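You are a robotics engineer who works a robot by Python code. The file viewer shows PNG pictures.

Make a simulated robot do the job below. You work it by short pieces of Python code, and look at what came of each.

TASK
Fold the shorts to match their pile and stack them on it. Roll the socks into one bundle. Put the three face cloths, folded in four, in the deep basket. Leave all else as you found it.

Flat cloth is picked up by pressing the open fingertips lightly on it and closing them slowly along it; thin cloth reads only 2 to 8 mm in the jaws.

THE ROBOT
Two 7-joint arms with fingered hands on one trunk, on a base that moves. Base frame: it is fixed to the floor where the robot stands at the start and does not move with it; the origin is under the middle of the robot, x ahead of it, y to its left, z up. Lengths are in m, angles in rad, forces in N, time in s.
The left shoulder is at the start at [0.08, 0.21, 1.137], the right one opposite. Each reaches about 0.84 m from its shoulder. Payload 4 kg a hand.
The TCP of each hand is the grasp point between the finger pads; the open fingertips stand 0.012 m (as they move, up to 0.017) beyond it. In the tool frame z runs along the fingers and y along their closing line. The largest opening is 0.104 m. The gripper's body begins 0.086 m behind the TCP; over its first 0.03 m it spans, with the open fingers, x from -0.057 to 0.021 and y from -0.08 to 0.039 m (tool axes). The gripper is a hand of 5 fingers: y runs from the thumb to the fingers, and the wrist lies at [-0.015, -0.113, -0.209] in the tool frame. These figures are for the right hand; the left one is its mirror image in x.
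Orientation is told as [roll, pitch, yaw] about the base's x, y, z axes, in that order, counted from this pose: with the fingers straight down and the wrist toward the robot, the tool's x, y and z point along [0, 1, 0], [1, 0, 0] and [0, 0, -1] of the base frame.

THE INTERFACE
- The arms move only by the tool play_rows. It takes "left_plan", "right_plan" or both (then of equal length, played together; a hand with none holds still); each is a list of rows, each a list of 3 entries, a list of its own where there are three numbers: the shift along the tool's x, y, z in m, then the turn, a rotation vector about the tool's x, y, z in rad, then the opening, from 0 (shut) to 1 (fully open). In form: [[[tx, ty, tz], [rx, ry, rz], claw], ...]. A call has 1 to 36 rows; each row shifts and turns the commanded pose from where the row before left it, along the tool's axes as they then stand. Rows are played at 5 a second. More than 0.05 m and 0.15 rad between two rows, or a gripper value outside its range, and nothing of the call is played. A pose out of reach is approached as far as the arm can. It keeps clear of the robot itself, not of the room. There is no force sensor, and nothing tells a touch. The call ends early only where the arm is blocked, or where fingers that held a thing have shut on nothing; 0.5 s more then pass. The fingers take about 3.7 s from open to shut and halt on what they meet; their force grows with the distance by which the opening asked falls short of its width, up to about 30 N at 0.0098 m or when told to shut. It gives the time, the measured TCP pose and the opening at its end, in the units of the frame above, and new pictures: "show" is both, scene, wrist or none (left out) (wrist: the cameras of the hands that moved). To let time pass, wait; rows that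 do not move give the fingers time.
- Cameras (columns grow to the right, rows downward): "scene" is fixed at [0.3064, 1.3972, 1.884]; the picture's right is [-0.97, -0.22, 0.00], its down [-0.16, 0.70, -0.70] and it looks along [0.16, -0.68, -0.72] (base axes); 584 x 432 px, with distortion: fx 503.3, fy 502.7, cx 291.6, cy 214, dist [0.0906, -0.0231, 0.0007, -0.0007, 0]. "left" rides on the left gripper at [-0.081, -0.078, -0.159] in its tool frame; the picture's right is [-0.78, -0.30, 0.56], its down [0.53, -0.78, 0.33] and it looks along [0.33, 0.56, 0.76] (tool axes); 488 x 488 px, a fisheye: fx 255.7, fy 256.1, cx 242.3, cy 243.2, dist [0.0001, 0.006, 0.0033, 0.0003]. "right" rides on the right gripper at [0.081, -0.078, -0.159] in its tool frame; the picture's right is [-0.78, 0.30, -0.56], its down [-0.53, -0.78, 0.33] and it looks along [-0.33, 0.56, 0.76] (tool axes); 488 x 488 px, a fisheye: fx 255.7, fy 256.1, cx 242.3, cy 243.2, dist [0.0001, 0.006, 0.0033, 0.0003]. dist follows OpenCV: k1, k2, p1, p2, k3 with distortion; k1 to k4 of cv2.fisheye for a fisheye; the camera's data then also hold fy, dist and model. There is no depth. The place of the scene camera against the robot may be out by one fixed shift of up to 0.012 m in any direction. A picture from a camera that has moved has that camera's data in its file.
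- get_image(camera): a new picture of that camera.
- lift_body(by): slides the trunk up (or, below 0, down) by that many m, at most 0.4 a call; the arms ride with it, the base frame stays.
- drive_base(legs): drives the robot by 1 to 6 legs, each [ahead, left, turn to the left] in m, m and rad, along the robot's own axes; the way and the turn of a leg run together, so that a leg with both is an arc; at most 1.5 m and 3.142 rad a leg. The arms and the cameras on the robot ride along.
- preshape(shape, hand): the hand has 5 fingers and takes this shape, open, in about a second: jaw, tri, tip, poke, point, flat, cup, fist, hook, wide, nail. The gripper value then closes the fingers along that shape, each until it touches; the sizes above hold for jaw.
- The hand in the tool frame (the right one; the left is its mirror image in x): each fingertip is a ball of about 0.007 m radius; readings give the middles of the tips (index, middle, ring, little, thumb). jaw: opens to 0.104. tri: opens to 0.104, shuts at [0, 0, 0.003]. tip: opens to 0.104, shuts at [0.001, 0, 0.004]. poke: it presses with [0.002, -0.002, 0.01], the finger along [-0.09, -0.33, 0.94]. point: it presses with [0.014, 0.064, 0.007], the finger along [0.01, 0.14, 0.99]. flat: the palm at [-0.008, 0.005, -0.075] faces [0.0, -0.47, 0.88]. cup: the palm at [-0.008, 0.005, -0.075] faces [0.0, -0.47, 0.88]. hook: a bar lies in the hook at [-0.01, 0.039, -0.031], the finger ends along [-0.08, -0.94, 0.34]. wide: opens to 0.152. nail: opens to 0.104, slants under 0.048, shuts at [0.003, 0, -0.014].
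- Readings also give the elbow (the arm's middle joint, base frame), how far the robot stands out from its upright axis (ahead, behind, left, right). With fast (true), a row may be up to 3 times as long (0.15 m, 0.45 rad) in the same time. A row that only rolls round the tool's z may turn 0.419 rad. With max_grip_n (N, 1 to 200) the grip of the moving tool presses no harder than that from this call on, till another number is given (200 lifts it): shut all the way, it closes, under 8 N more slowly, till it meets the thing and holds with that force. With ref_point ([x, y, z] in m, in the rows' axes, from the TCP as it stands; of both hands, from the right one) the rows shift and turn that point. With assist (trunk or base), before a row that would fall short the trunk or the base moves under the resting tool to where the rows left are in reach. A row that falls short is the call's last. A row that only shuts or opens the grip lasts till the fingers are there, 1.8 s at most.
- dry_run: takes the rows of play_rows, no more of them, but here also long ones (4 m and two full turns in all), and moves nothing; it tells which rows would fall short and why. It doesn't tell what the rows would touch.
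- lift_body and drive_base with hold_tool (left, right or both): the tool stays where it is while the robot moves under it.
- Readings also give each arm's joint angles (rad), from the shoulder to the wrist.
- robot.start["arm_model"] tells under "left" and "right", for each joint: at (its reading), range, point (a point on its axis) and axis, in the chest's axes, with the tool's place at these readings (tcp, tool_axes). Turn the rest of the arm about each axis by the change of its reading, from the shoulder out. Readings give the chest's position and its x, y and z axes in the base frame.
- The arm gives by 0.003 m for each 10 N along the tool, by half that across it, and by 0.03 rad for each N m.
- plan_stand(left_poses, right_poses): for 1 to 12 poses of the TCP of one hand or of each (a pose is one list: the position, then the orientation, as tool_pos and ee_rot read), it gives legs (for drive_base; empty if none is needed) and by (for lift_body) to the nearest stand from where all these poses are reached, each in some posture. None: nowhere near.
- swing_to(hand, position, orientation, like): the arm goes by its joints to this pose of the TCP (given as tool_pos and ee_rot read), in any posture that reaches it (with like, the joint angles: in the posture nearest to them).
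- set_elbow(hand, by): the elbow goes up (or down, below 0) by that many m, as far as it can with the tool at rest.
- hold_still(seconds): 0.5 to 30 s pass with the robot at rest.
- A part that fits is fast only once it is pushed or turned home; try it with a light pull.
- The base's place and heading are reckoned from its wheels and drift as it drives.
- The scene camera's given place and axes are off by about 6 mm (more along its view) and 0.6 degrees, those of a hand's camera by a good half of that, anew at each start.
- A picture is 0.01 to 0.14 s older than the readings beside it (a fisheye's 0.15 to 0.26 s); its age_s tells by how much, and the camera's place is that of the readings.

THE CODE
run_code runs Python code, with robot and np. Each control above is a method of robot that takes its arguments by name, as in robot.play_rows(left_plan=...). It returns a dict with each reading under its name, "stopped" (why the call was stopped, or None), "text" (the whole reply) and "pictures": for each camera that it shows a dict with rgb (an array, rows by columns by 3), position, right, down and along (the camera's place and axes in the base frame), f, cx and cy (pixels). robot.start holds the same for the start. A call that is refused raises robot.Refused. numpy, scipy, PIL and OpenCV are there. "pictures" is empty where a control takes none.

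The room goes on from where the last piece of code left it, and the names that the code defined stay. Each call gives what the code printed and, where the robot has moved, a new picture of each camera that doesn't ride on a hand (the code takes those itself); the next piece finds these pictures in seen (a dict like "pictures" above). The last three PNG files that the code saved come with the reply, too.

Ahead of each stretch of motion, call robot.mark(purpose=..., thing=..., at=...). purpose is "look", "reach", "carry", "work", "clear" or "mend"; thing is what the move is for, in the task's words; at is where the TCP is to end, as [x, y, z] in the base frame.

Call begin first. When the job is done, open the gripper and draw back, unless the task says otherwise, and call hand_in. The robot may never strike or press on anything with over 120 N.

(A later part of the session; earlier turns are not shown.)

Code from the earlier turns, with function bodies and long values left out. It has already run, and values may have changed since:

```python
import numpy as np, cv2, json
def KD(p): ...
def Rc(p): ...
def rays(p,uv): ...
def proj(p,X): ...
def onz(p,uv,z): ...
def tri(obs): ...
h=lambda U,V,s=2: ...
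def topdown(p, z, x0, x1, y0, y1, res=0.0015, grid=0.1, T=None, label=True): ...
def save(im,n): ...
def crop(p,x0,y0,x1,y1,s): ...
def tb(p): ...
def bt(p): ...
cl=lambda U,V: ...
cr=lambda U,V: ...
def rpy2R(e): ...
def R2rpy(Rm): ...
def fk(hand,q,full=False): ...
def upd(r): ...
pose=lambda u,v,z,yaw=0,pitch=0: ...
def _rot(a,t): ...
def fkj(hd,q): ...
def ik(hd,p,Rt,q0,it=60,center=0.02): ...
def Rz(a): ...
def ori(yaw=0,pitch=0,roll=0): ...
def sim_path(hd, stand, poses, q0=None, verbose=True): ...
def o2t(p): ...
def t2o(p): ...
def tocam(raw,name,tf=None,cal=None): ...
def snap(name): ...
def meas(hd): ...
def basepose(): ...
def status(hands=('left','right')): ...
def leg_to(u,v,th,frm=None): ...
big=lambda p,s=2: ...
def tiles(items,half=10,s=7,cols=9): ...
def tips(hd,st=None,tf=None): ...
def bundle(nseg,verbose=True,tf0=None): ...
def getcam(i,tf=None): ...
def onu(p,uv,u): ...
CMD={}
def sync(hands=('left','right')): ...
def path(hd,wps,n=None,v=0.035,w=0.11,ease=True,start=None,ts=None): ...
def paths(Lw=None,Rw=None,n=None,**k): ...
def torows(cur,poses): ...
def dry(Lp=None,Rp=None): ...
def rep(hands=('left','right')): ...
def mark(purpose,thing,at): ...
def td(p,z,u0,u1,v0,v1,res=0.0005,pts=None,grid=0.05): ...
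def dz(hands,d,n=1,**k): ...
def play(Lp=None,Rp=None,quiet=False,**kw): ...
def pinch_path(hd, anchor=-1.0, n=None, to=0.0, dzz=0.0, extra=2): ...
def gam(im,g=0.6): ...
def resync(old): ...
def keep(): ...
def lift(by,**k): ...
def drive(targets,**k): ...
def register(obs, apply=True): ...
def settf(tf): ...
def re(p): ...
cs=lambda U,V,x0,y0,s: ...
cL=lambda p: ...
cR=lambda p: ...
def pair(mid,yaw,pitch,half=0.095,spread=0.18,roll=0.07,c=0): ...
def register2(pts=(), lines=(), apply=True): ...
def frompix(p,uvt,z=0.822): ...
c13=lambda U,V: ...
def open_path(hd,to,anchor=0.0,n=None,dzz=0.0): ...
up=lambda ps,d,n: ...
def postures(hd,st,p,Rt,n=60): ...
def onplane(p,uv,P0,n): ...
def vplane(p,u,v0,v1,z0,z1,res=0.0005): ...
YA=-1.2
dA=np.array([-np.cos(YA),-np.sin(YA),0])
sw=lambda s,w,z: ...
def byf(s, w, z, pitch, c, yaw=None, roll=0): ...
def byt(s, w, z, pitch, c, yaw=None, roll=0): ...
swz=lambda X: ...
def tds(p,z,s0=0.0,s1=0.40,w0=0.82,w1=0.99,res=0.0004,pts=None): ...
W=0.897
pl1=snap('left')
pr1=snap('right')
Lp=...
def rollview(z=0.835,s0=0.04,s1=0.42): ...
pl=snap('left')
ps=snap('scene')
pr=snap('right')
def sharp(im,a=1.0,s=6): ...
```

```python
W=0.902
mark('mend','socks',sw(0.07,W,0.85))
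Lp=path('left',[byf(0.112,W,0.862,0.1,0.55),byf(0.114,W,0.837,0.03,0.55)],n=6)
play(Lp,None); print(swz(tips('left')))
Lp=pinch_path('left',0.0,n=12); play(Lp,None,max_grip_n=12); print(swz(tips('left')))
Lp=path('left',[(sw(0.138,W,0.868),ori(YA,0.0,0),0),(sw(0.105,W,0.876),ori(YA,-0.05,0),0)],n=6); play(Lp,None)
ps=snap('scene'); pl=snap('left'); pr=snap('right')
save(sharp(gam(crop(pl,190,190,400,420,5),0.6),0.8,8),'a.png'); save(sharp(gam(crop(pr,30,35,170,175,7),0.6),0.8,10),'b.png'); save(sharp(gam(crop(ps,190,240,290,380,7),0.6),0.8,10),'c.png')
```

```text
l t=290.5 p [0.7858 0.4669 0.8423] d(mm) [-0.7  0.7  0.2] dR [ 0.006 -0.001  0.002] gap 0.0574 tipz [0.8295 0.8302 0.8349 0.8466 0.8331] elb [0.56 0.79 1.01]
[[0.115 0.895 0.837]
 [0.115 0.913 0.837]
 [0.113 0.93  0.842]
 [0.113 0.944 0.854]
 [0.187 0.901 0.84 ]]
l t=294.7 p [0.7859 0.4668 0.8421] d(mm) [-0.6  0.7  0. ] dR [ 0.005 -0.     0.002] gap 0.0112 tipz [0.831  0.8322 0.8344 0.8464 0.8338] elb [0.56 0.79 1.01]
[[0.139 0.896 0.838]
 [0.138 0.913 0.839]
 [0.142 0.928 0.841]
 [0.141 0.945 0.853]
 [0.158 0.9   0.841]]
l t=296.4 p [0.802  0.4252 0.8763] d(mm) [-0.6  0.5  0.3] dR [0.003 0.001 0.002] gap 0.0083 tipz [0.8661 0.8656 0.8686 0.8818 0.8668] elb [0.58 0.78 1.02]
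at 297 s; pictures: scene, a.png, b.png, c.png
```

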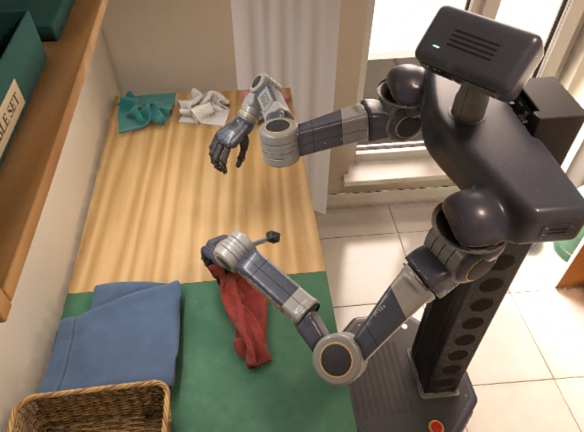

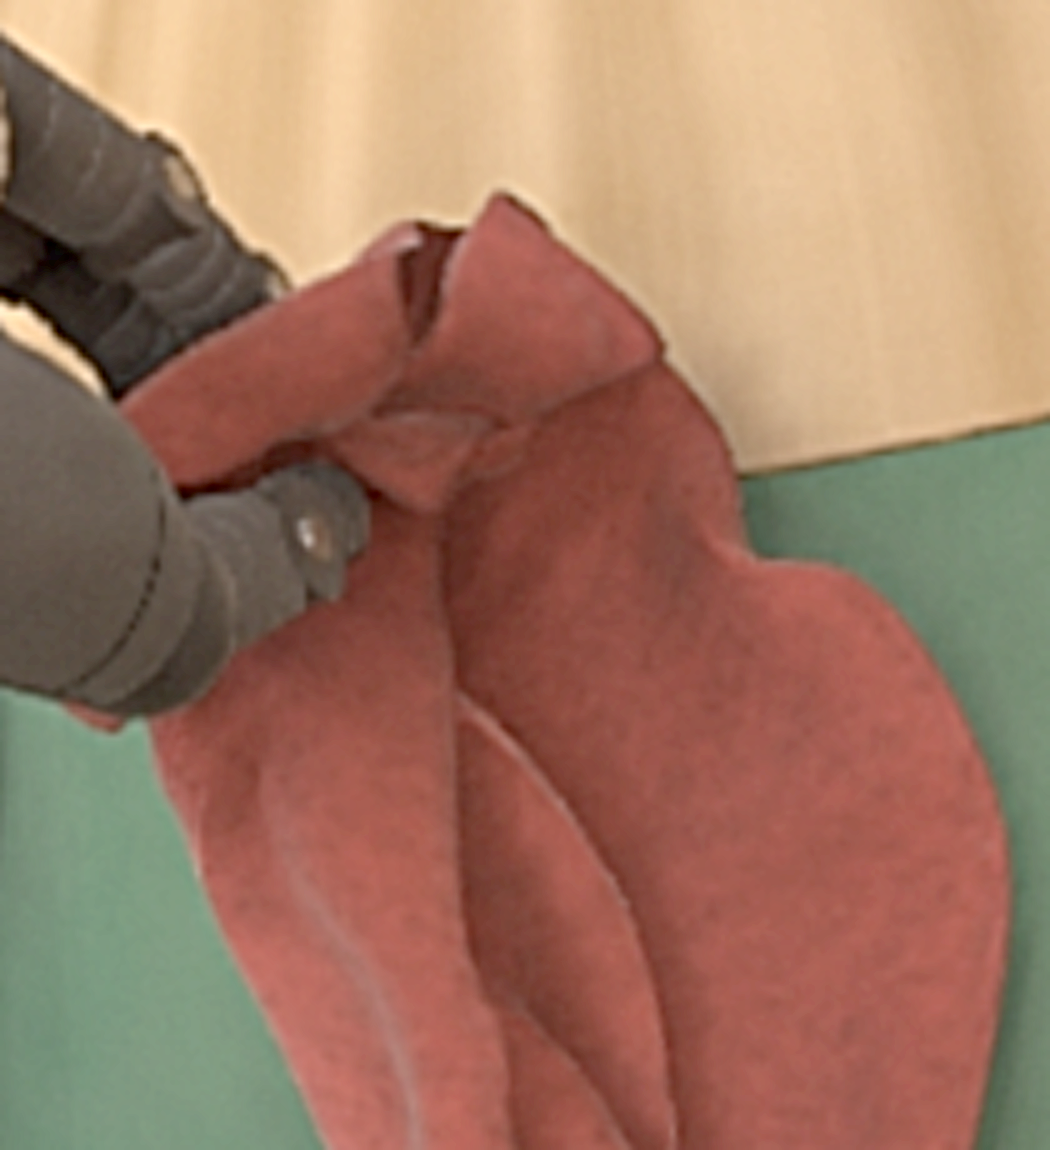

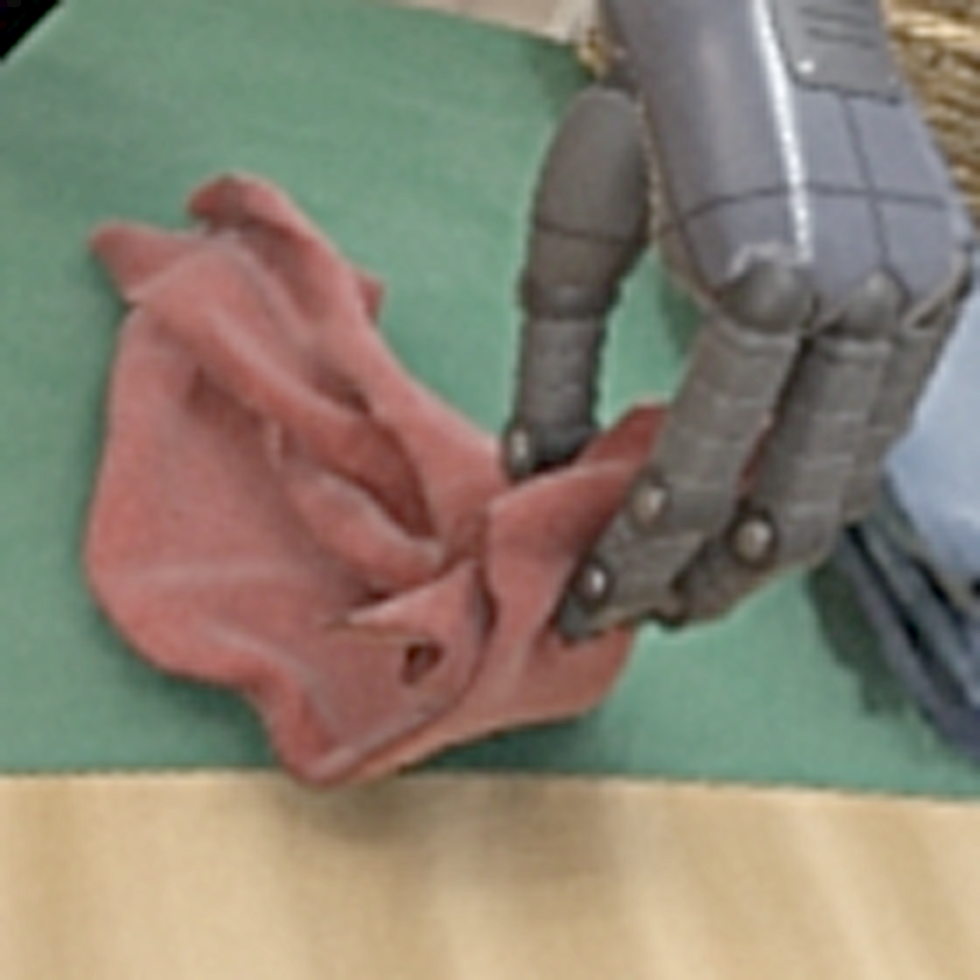

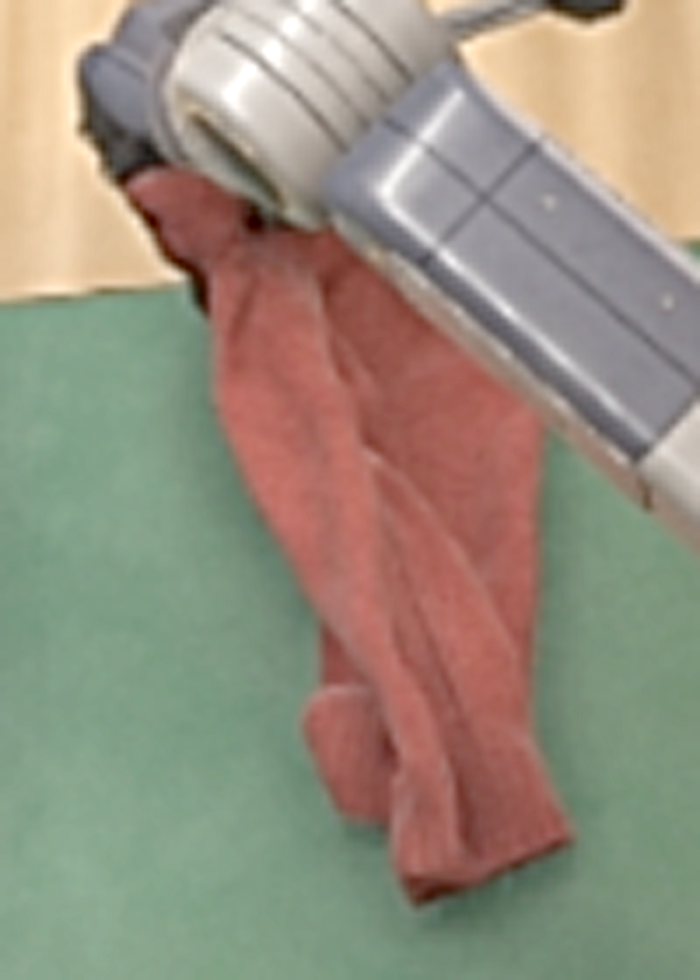

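```python
Lp=path('left',[(sw(0.078,W,0.862),ori(YA,-0.15,0),0),(sw(0.066,W,0.848),ori(YA,-0.4,0),0),(sw(0.074,W,0.845),ori(YA,-0.8,0),0)],n=10)
if dry(Lp,None): play(Lp,None)
print(swz(tips('left')))
ps=snap('scene'); pl=snap('left'); pr=snap('right')
def zoom3():
    save(sharp(gam(crop(pl,190,190,400,420,5),0.6),0.8,8),'a.png'); save(sharp(gam(crop(pr,25,35,175,185,6),0.6),0.8,10),'b.png'); save(sharp(gam(crop(ps,190,240,290,380,7),0.6),0.8,10),'c.png')
zoom3()
```

```text
DRY: every row is in reach
l t=298.9 p [0.8135 0.3971 0.8446] d(mm) [-0.4  1.3 -0.4] dR [-0.002  0.003  0.005] gap 0.0083 tipz [0.8433 0.8427 0.8418 0.8515 0.831 ] elb [0.47 0.73 0.92]
[[0.065 0.896 0.85 ]
 [0.065 0.914 0.85 ]
 [0.07  0.93  0.849]
 [0.079 0.944 0.859]
 [0.08  0.9   0.838]]
at 299 s; pictures: scene, a.png, b.png, c.png
```

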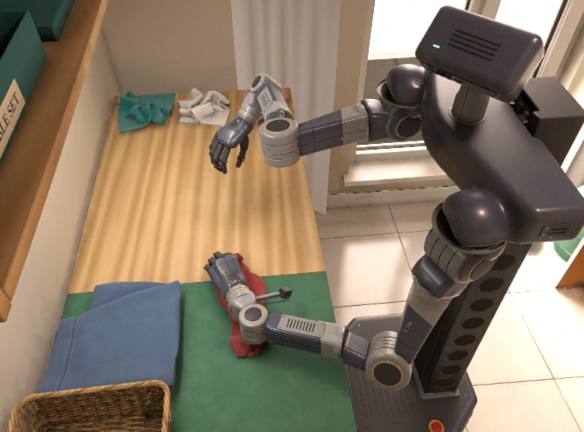

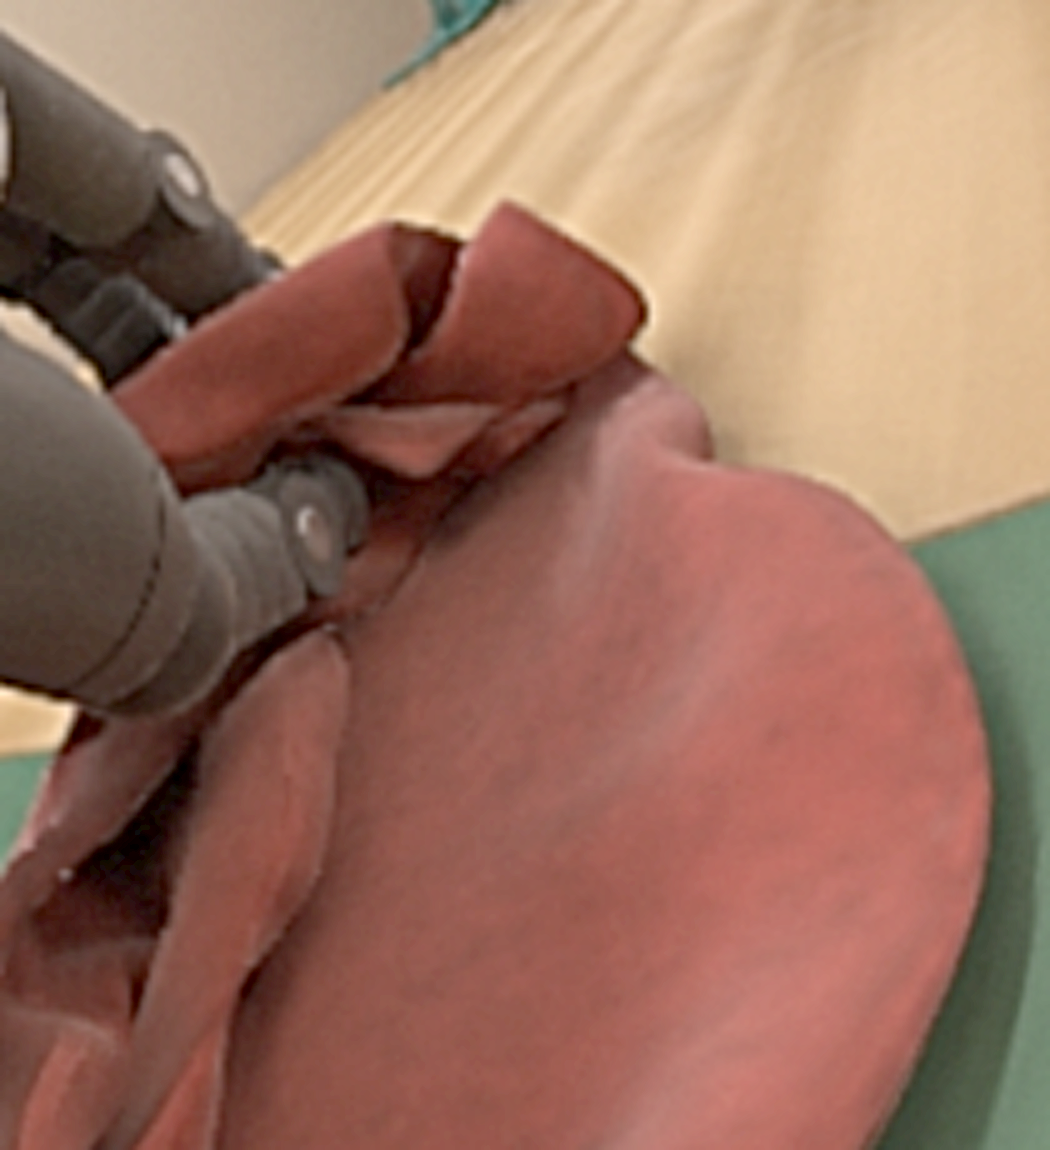

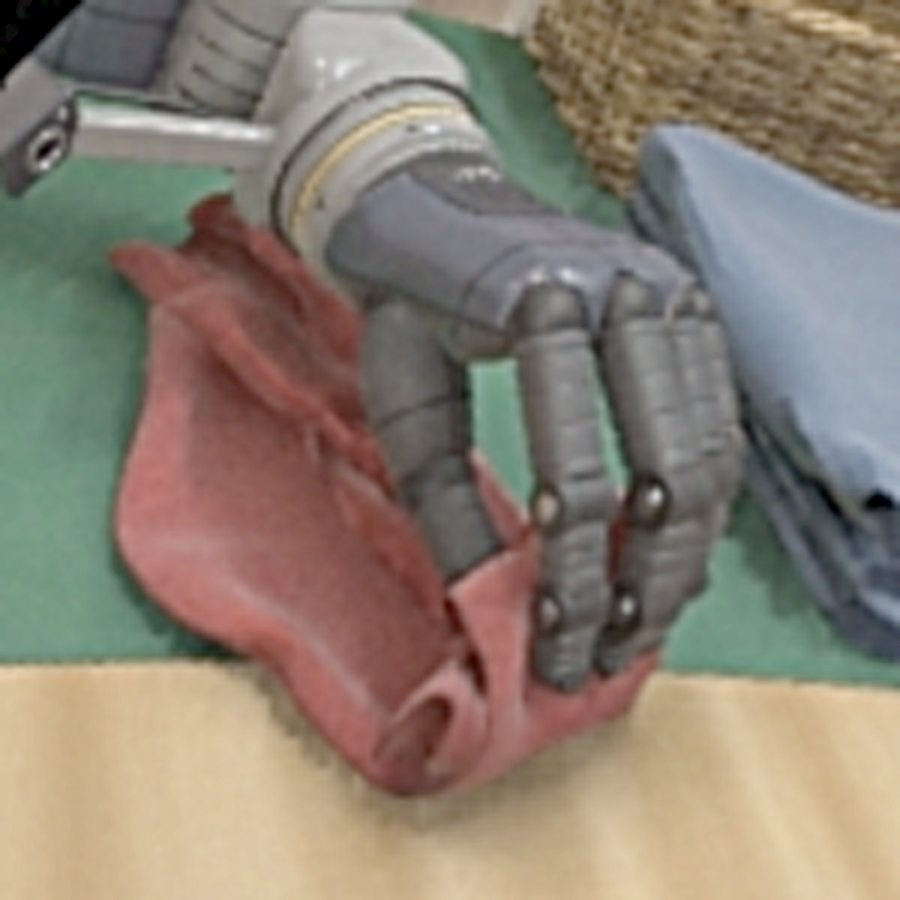

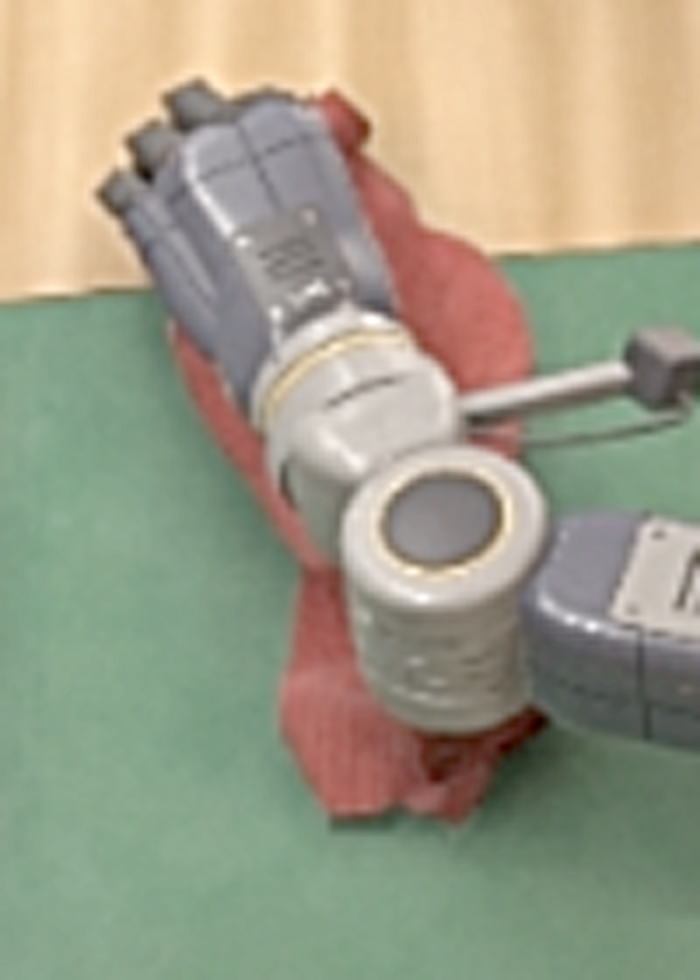

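```python
mark('work','socks',sw(0.12,W,0.85))
Lp=path('left',[byf(0.067,W,0.853,-0.68,0.2),byf(0.073,W,0.852,-0.2,0.24),byf(0.082,W,0.845,0.15,0.3),byf(0.092,W,0.841,0.32,0.34),byf(0.085,W,0.872,0.32,0.42),byf(0.05,W,0.875,0.32,0.48)],n=19,ts=[0.12,0.37,0.56,0.69,0.85,1],ease=False)
if dry(Lp,None): play(Lp,None)
ps=snap('scene'); pl=snap('left'); pr=snap('right')
save(gam(np.vstack([tds(pl,0.835,0.0,0.38,pts=tips('left')),tds(ps,0.835,0.0,0.38)]),0.7),'a.png')
save(sharp(gam(crop(pl,190,190,400,420,5),0.6),0.8,8),'b.png'); save(sharp(gam(crop(pr,25,35,175,185,6),0.6),0.8,10),'c.png')
```

```text
DRY: every row is in reach
l t=303.5 p [0.8112 0.4013 0.8889] d(mm) [-0.9  0.7  0. ] dR [-0.001 -0.     0.002] gap 0.0488 tipz [0.8676 0.8676 0.8712 0.8828 0.8893] elb [0.64 0.69 1.08]
at 304 s; pictures: scene, a.png, b.png, c.png
```

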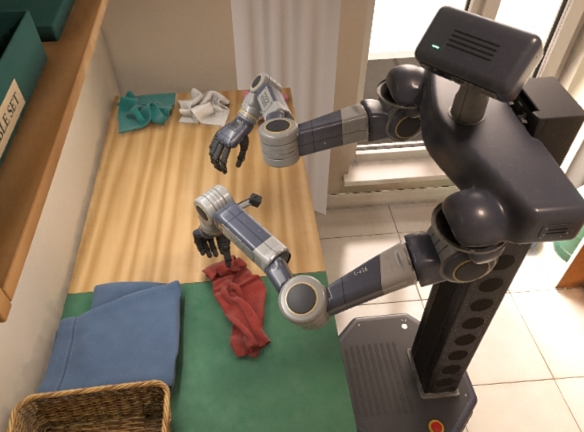

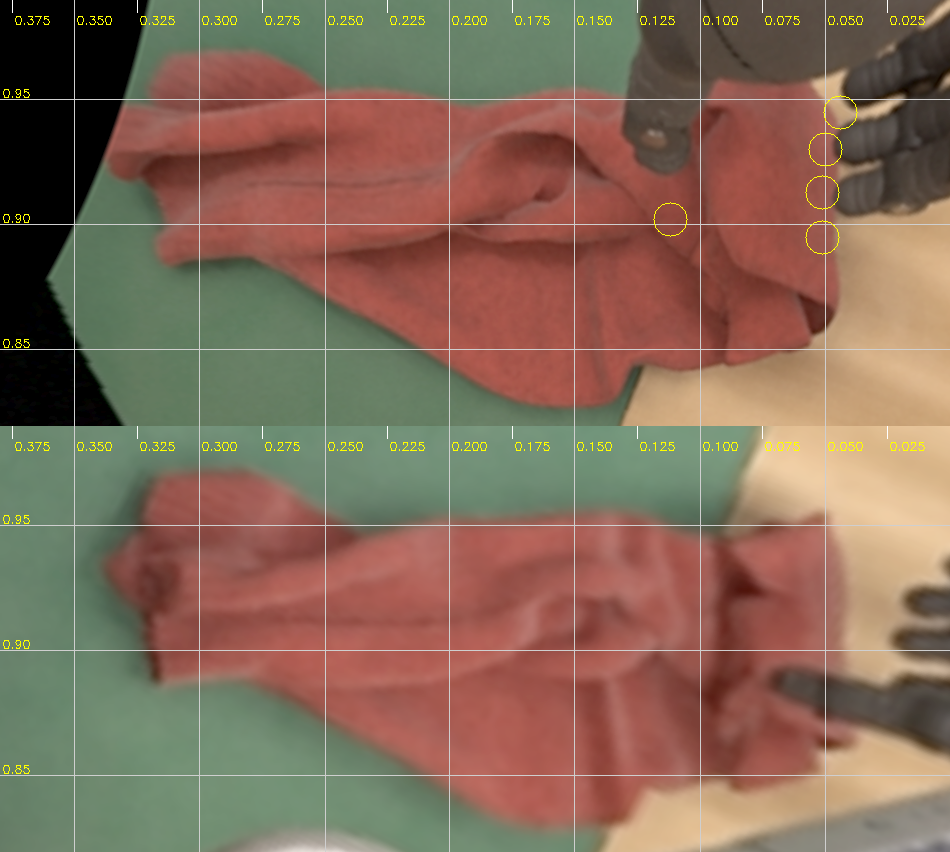

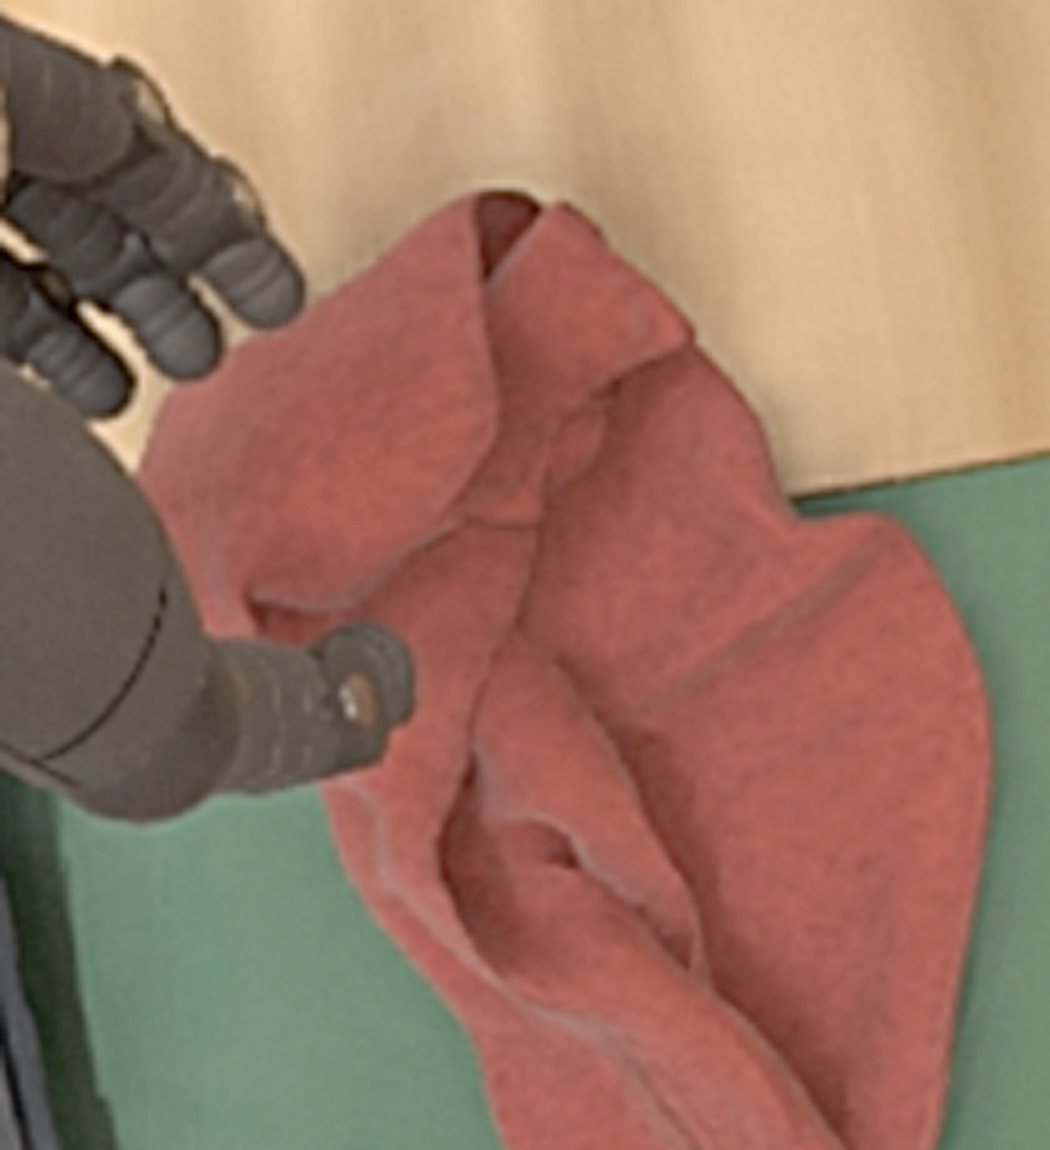

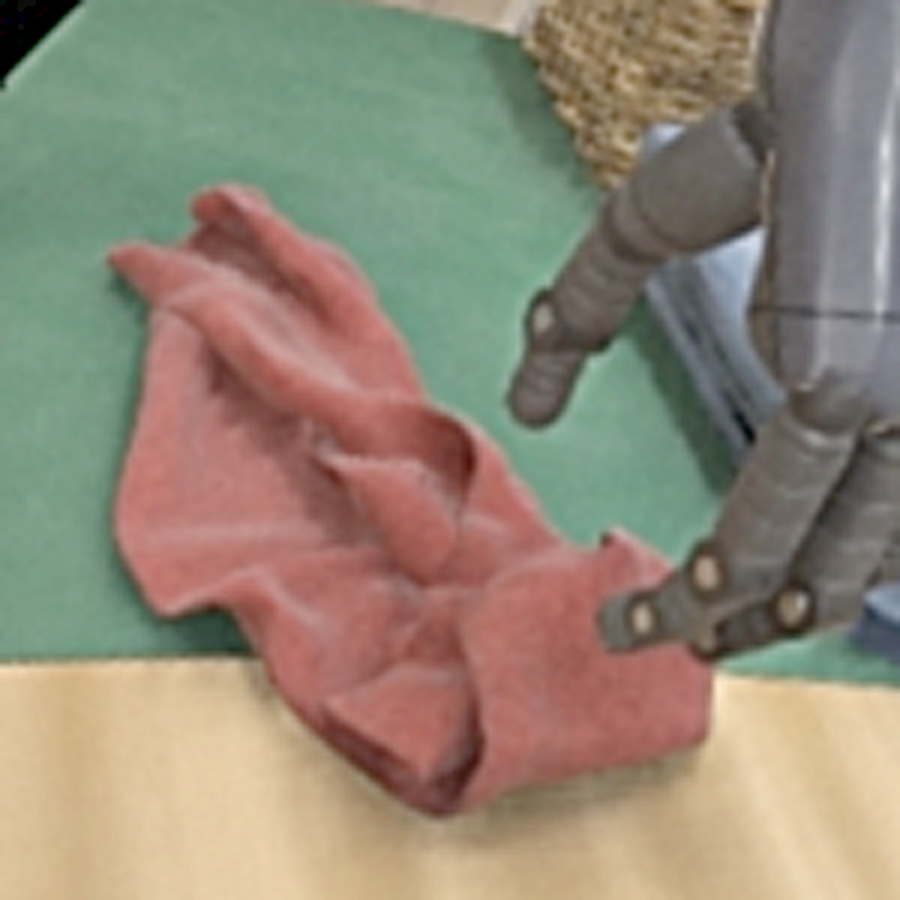

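```python
def scoop(sf,st,W,zt=0.836,zf=0.8262,force=10,anchor=-0.85):
    dist=np.hypot(st-sf,zt-zf); pit=np.arctan2(zt-zf,st-sf); c=(dist-0.015)/0.104
    Lp=path('left',[byf(sf-0.002,W,0.852,pit+0.06,c),byf(sf,W,zf,pit,c)],n=6); play(Lp,None,quiet=True); rep(['left']); print(swz(tips('left'))[[0,1,4]])
    Lp=pinch_path('left',anchor,n=int(c*22)+1,dzz=-0.6*(zt-zf)/2); play(Lp,None,max_grip_n=force); print(swz(tips('left'))[[0,1,4]])
def turn(W,adv=0.016,z=0.848,pit=-0.8):
    s0=CMD['left'][0]@dA
    Lp=path('left',[(sw(s0+0.2*adv,W,z+0.002),ori(YA,-0.25,0),0),(sw(s0+adv,W,z),ori(YA,pit,0),0)],n=9,ts=[0.42,1])
    if dry(Lp,None): play(Lp,None)
    print(swz(tips('left'))[[0,1,4]])
W=0.895
scoop(0.03,0.104,W,zt=0.833)
pa=snap('left'); pb=snap('right')
turn(W)
ps=snap('scene'); pl=snap('left'); pr=snap('right')
def two(pa,pb,pl,pr):
    save(np.hstack([sharp(gam(crop(p,190,190,400,420,4),0.6),0.8,8) for p in (pa,pl)]),'a.png'); save(np.hstack([sharp(gam(crop(p,25,25,175,175,5),0.6),0.8,10) for p in (pb,pr)]),'b.png')
two(pa,pb,pl,pr)
```

```text
l t=305.2 p [0.8094 0.3866 0.835 ] d(mm) [-0.8  0.6  1.5] dR [-0.004 -0.004  0.002] gap 0.0581 tipz [0.8212 0.8218 0.8243 0.8367 0.8281] elb [0.61 0.72 1.03]
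[[0.031 0.889 0.828]
 [0.031 0.906 0.829]
 [0.105 0.894 0.835]]
l t=308.8 p [0.8013 0.4079 0.8329] d(mm) [-0.7  0.6  1.4] dR [0.001 0.    0.001] gap 0.0125 tipz [0.8213 0.8218 0.8241 0.8367 0.8259] elb [0.6  0.74 1.03]
[[0.077 0.889 0.828]
 [0.078 0.906 0.829]
 [0.097 0.894 0.833]]
DRY: every row is in reach
l t=311.0 p [0.7955 0.4233 0.8482] d(mm) [-0.6  1.1  0.2] dR [0.002 0.001 0.001] gap 0.0122 tipz [0.848  0.8472 0.8482 0.8567 0.8368] elb [0.44 0.75 0.91]
[[0.095 0.889 0.855]
 [0.095 0.906 0.854]
 [0.11  0.894 0.844]]
at 311 s; pictures: scene, a.png, b.png
```

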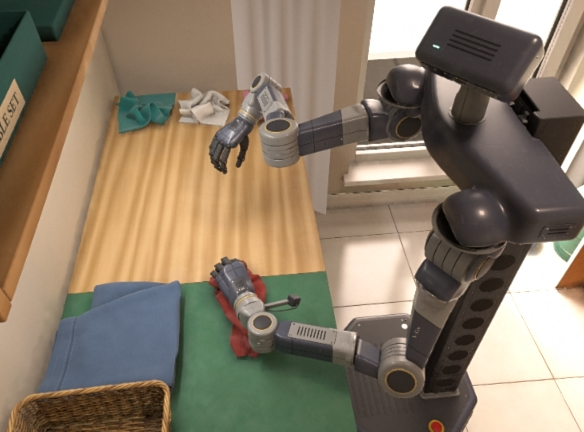

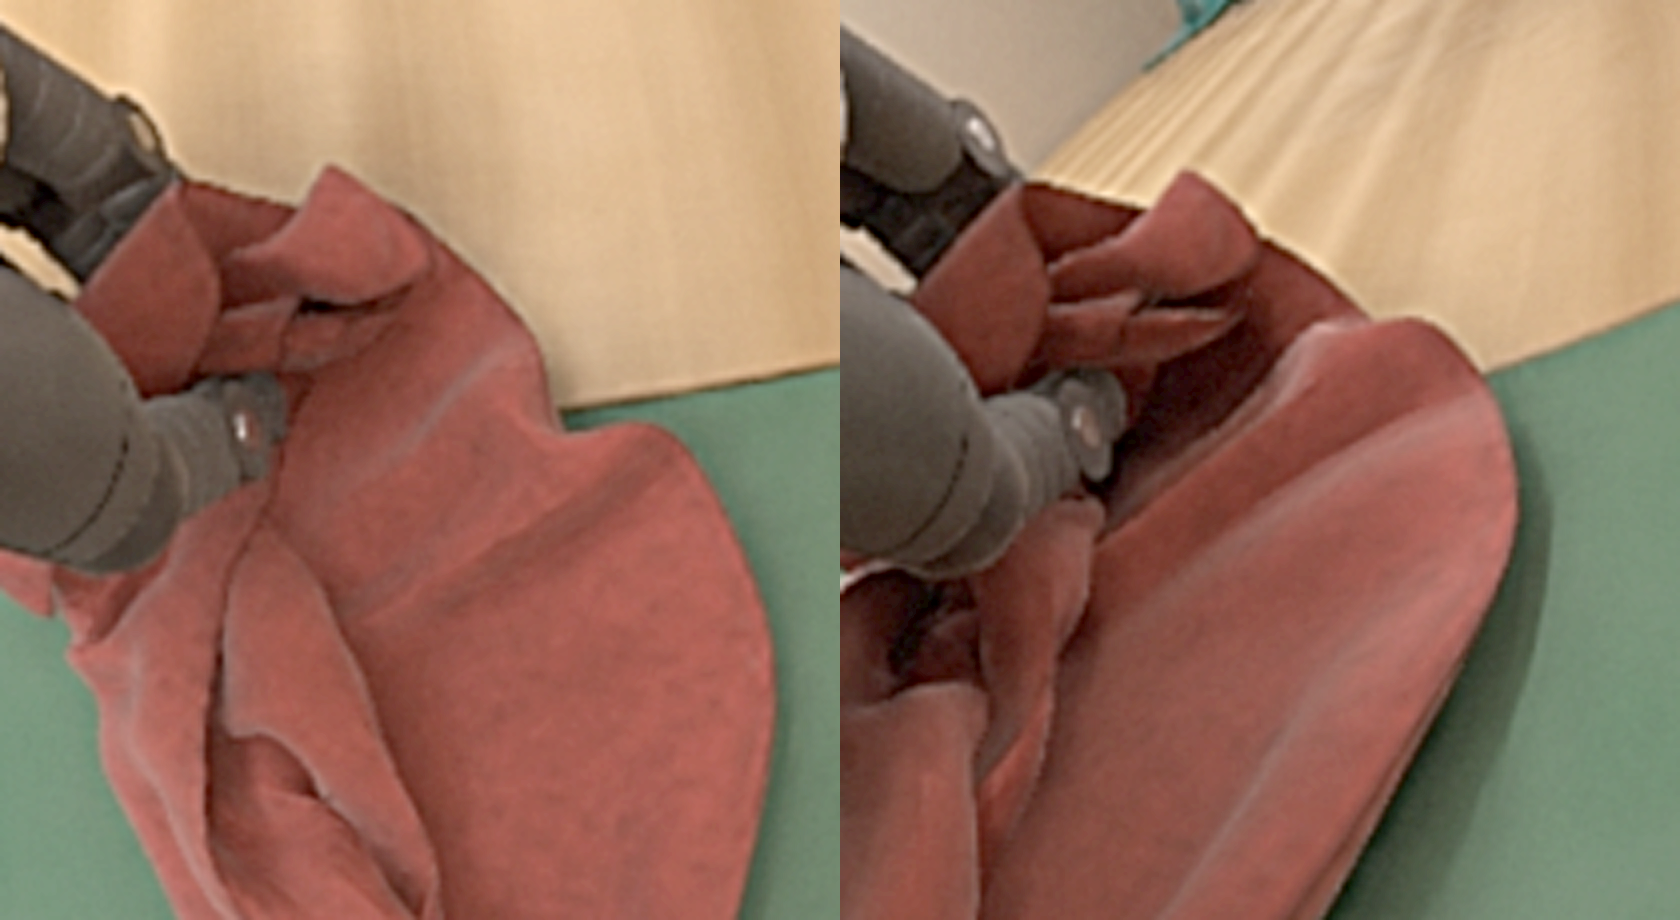

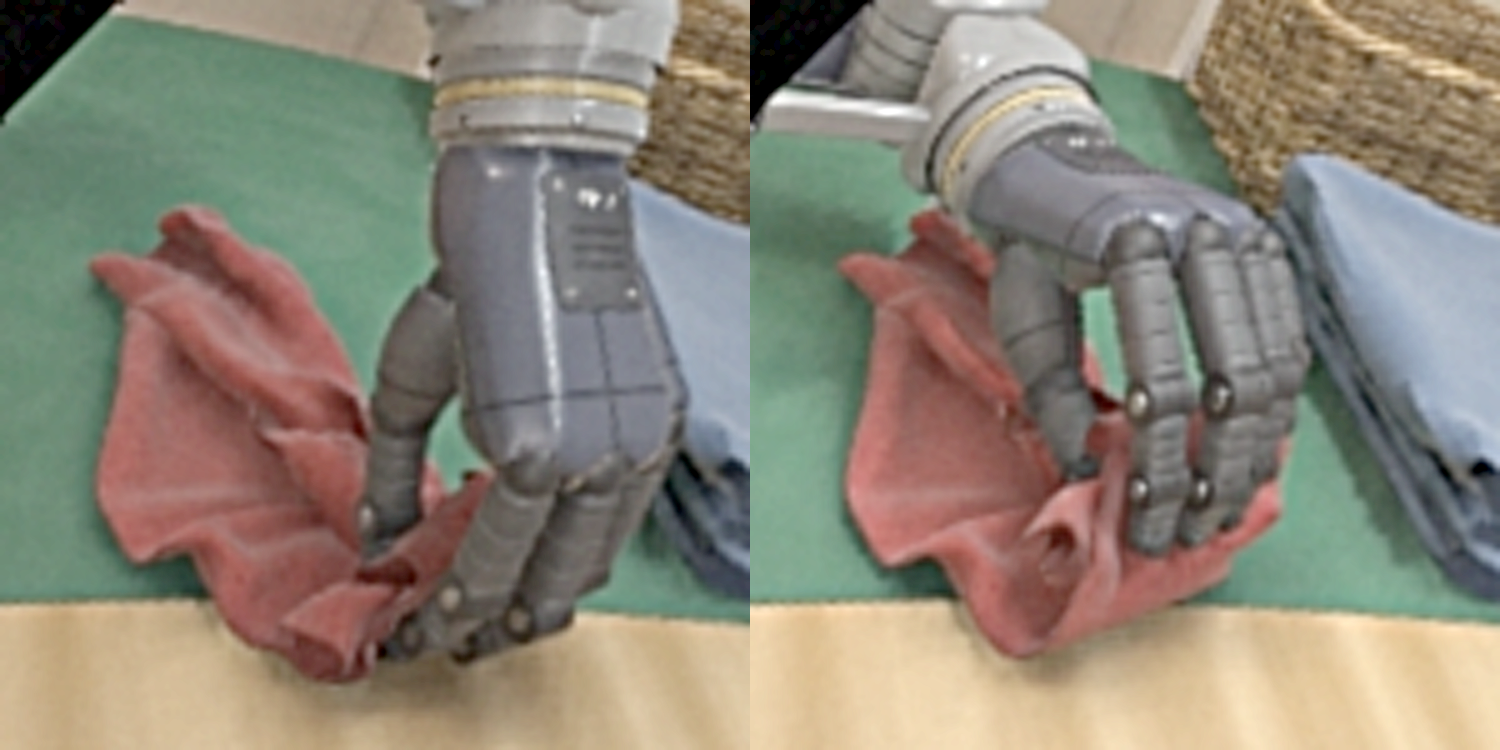

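```python
def sweep(W,adv=0.042,zp=0.848,back=None,c1=0.55):
    T=swz(tips('left')); s0,z0=T[:2,0].mean(),T[:2,2].mean()
    wp=[byf(s0-0.003,W,z0+0.008,-0.8,0.24),byf(s0+0.5*adv,W,z0+0.016,-0.55,0.25),byf(s0+0.85*adv,W,z0+0.011,-0.15,0.28),byf(s0+adv,W,zp,0.2,0.34),byf(s0+adv-0.006,W,zp+0.035,0.25,0.45),byf(s0-0.01 if back is None else back,W,zp+0.04,0.25,c1)]
    Lp=path('left',wp,n=20,ts=[0.13,0.33,0.53,0.7,0.86,1],ease=False)
    if dry(Lp,None): play(Lp,None)
def look(s0=0.04):
    global ps,pl,pr
    ps=snap('scene'); pl=snap('left'); pr=snap('right')
    save(gam(np.vstack([tds(pl,0.835,s0,s0+0.36,pts=tips('left')),tds(ps,0.835,s0,s0+0.36)]),0.7),'a.png')
    save(np.hstack([sharp(gam(crop(pl,190,190,400,420,4),0.6),0.8,8),cv2.resize(sharp(gam(crop(pr,25,25,165,178,6),0.6),0.8,10),(842,920))]),'b.png')
sweep(W); look()
```

```text
DRY: every row is in reach
l t=316.0 p [0.7907 0.4348 0.9004] d(mm) [-0.5  0.1 -0.3] dR [-0.002 -0.001 -0.001] gap 0.0568 tipz [0.8818 0.8812 0.8846 0.896  0.8992] elb [0.62 0.74 1.07]
at 316 s; pictures: scene, a.png, b.png
```

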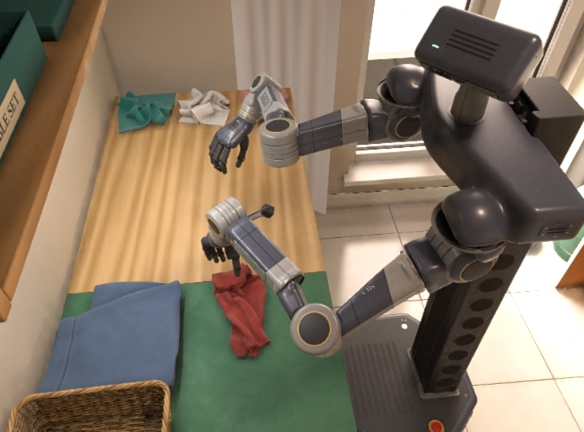

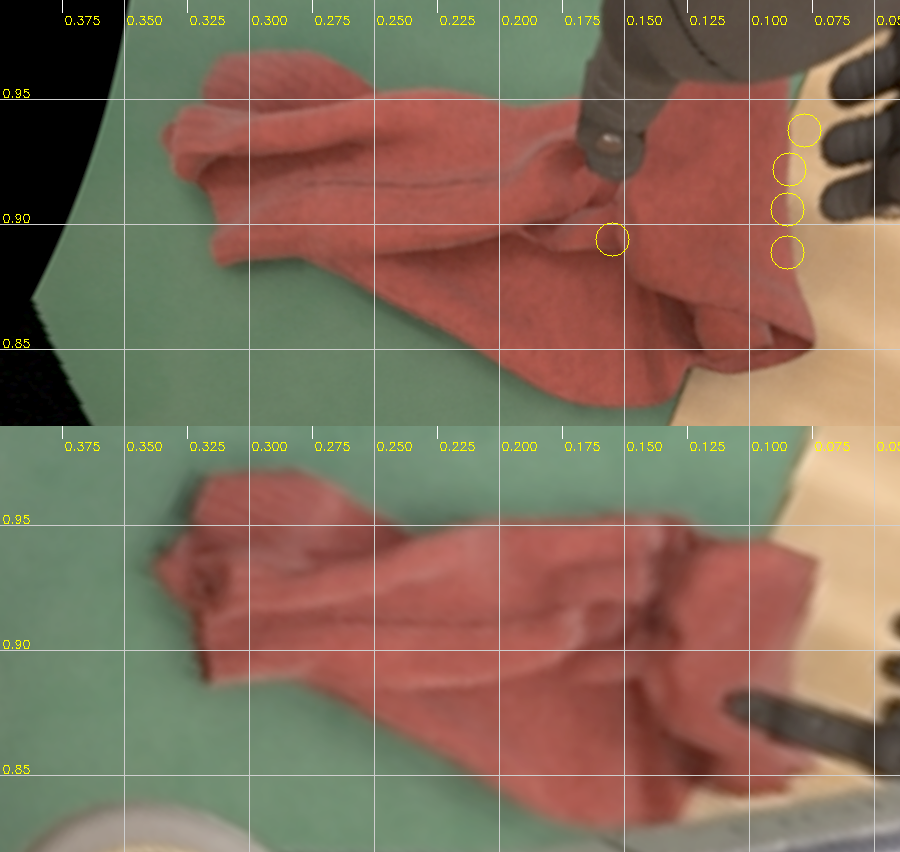

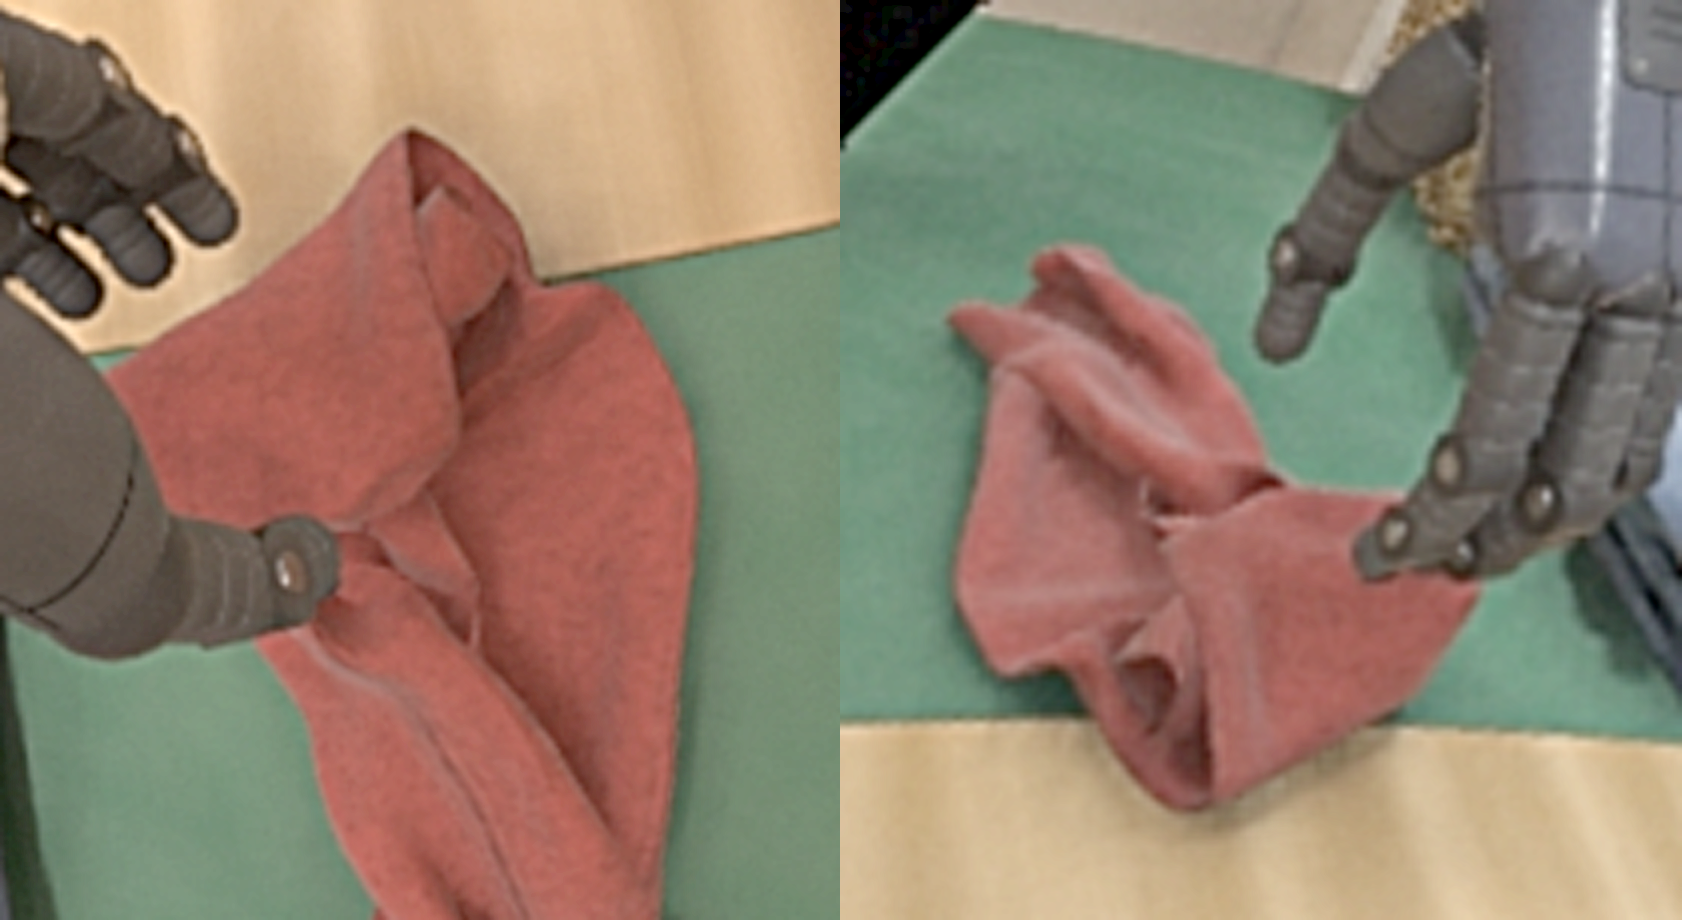

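```python
YA=-1.27
W=0.892
scoop(0.066,0.158,W,zt=0.835)
pa=snap('left'); pb=snap('right')
turn(W,adv=0.02,z=0.852,pit=-0.82)
ps=snap('scene'); pl=snap('left'); pr=snap('right'); two(pa,pb,pl,pr)
```

```text
l t=317.7 p [0.7931 0.4287 0.8358] d(mm) [-1.   0.8  1.3] dR [-0.001 -0.    -0.004] gap 0.0772 tipz [0.8206 0.8219 0.8244 0.8378 0.8302] elb [0.59 0.76 1.02]
[[0.067 0.885 0.828]
 [0.066 0.902 0.829]
 [0.159 0.898 0.837]]
l t=321.9 p [0.784  0.4567 0.834 ] d(mm) [-1.  -0.3  2.1] dR [ 0.001  0.    -0.003] gap 0.0172 tipz [0.823  0.822  0.8258 0.8373 0.8271] elb [0.58 0.78 1.01]
[[0.126 0.89  0.83 ]
 [0.125 0.905 0.829]
 [0.147 0.896 0.834]]
DRY: every row is in reach
l t=324.0 p [0.7723 0.475  0.8524] d(mm) [-0.6  1.3  0.4] dR [ 0.002 -0.004  0.006] gap 0.0139 tipz [0.8532 0.8536 0.8534 0.8634 0.841 ] elb [0.42 0.76 0.91]
[[0.151 0.886 0.86 ]
 [0.15  0.9   0.861]
 [0.166 0.891 0.848]]
at 324 s; pictures: scene, a.png, b.png
```

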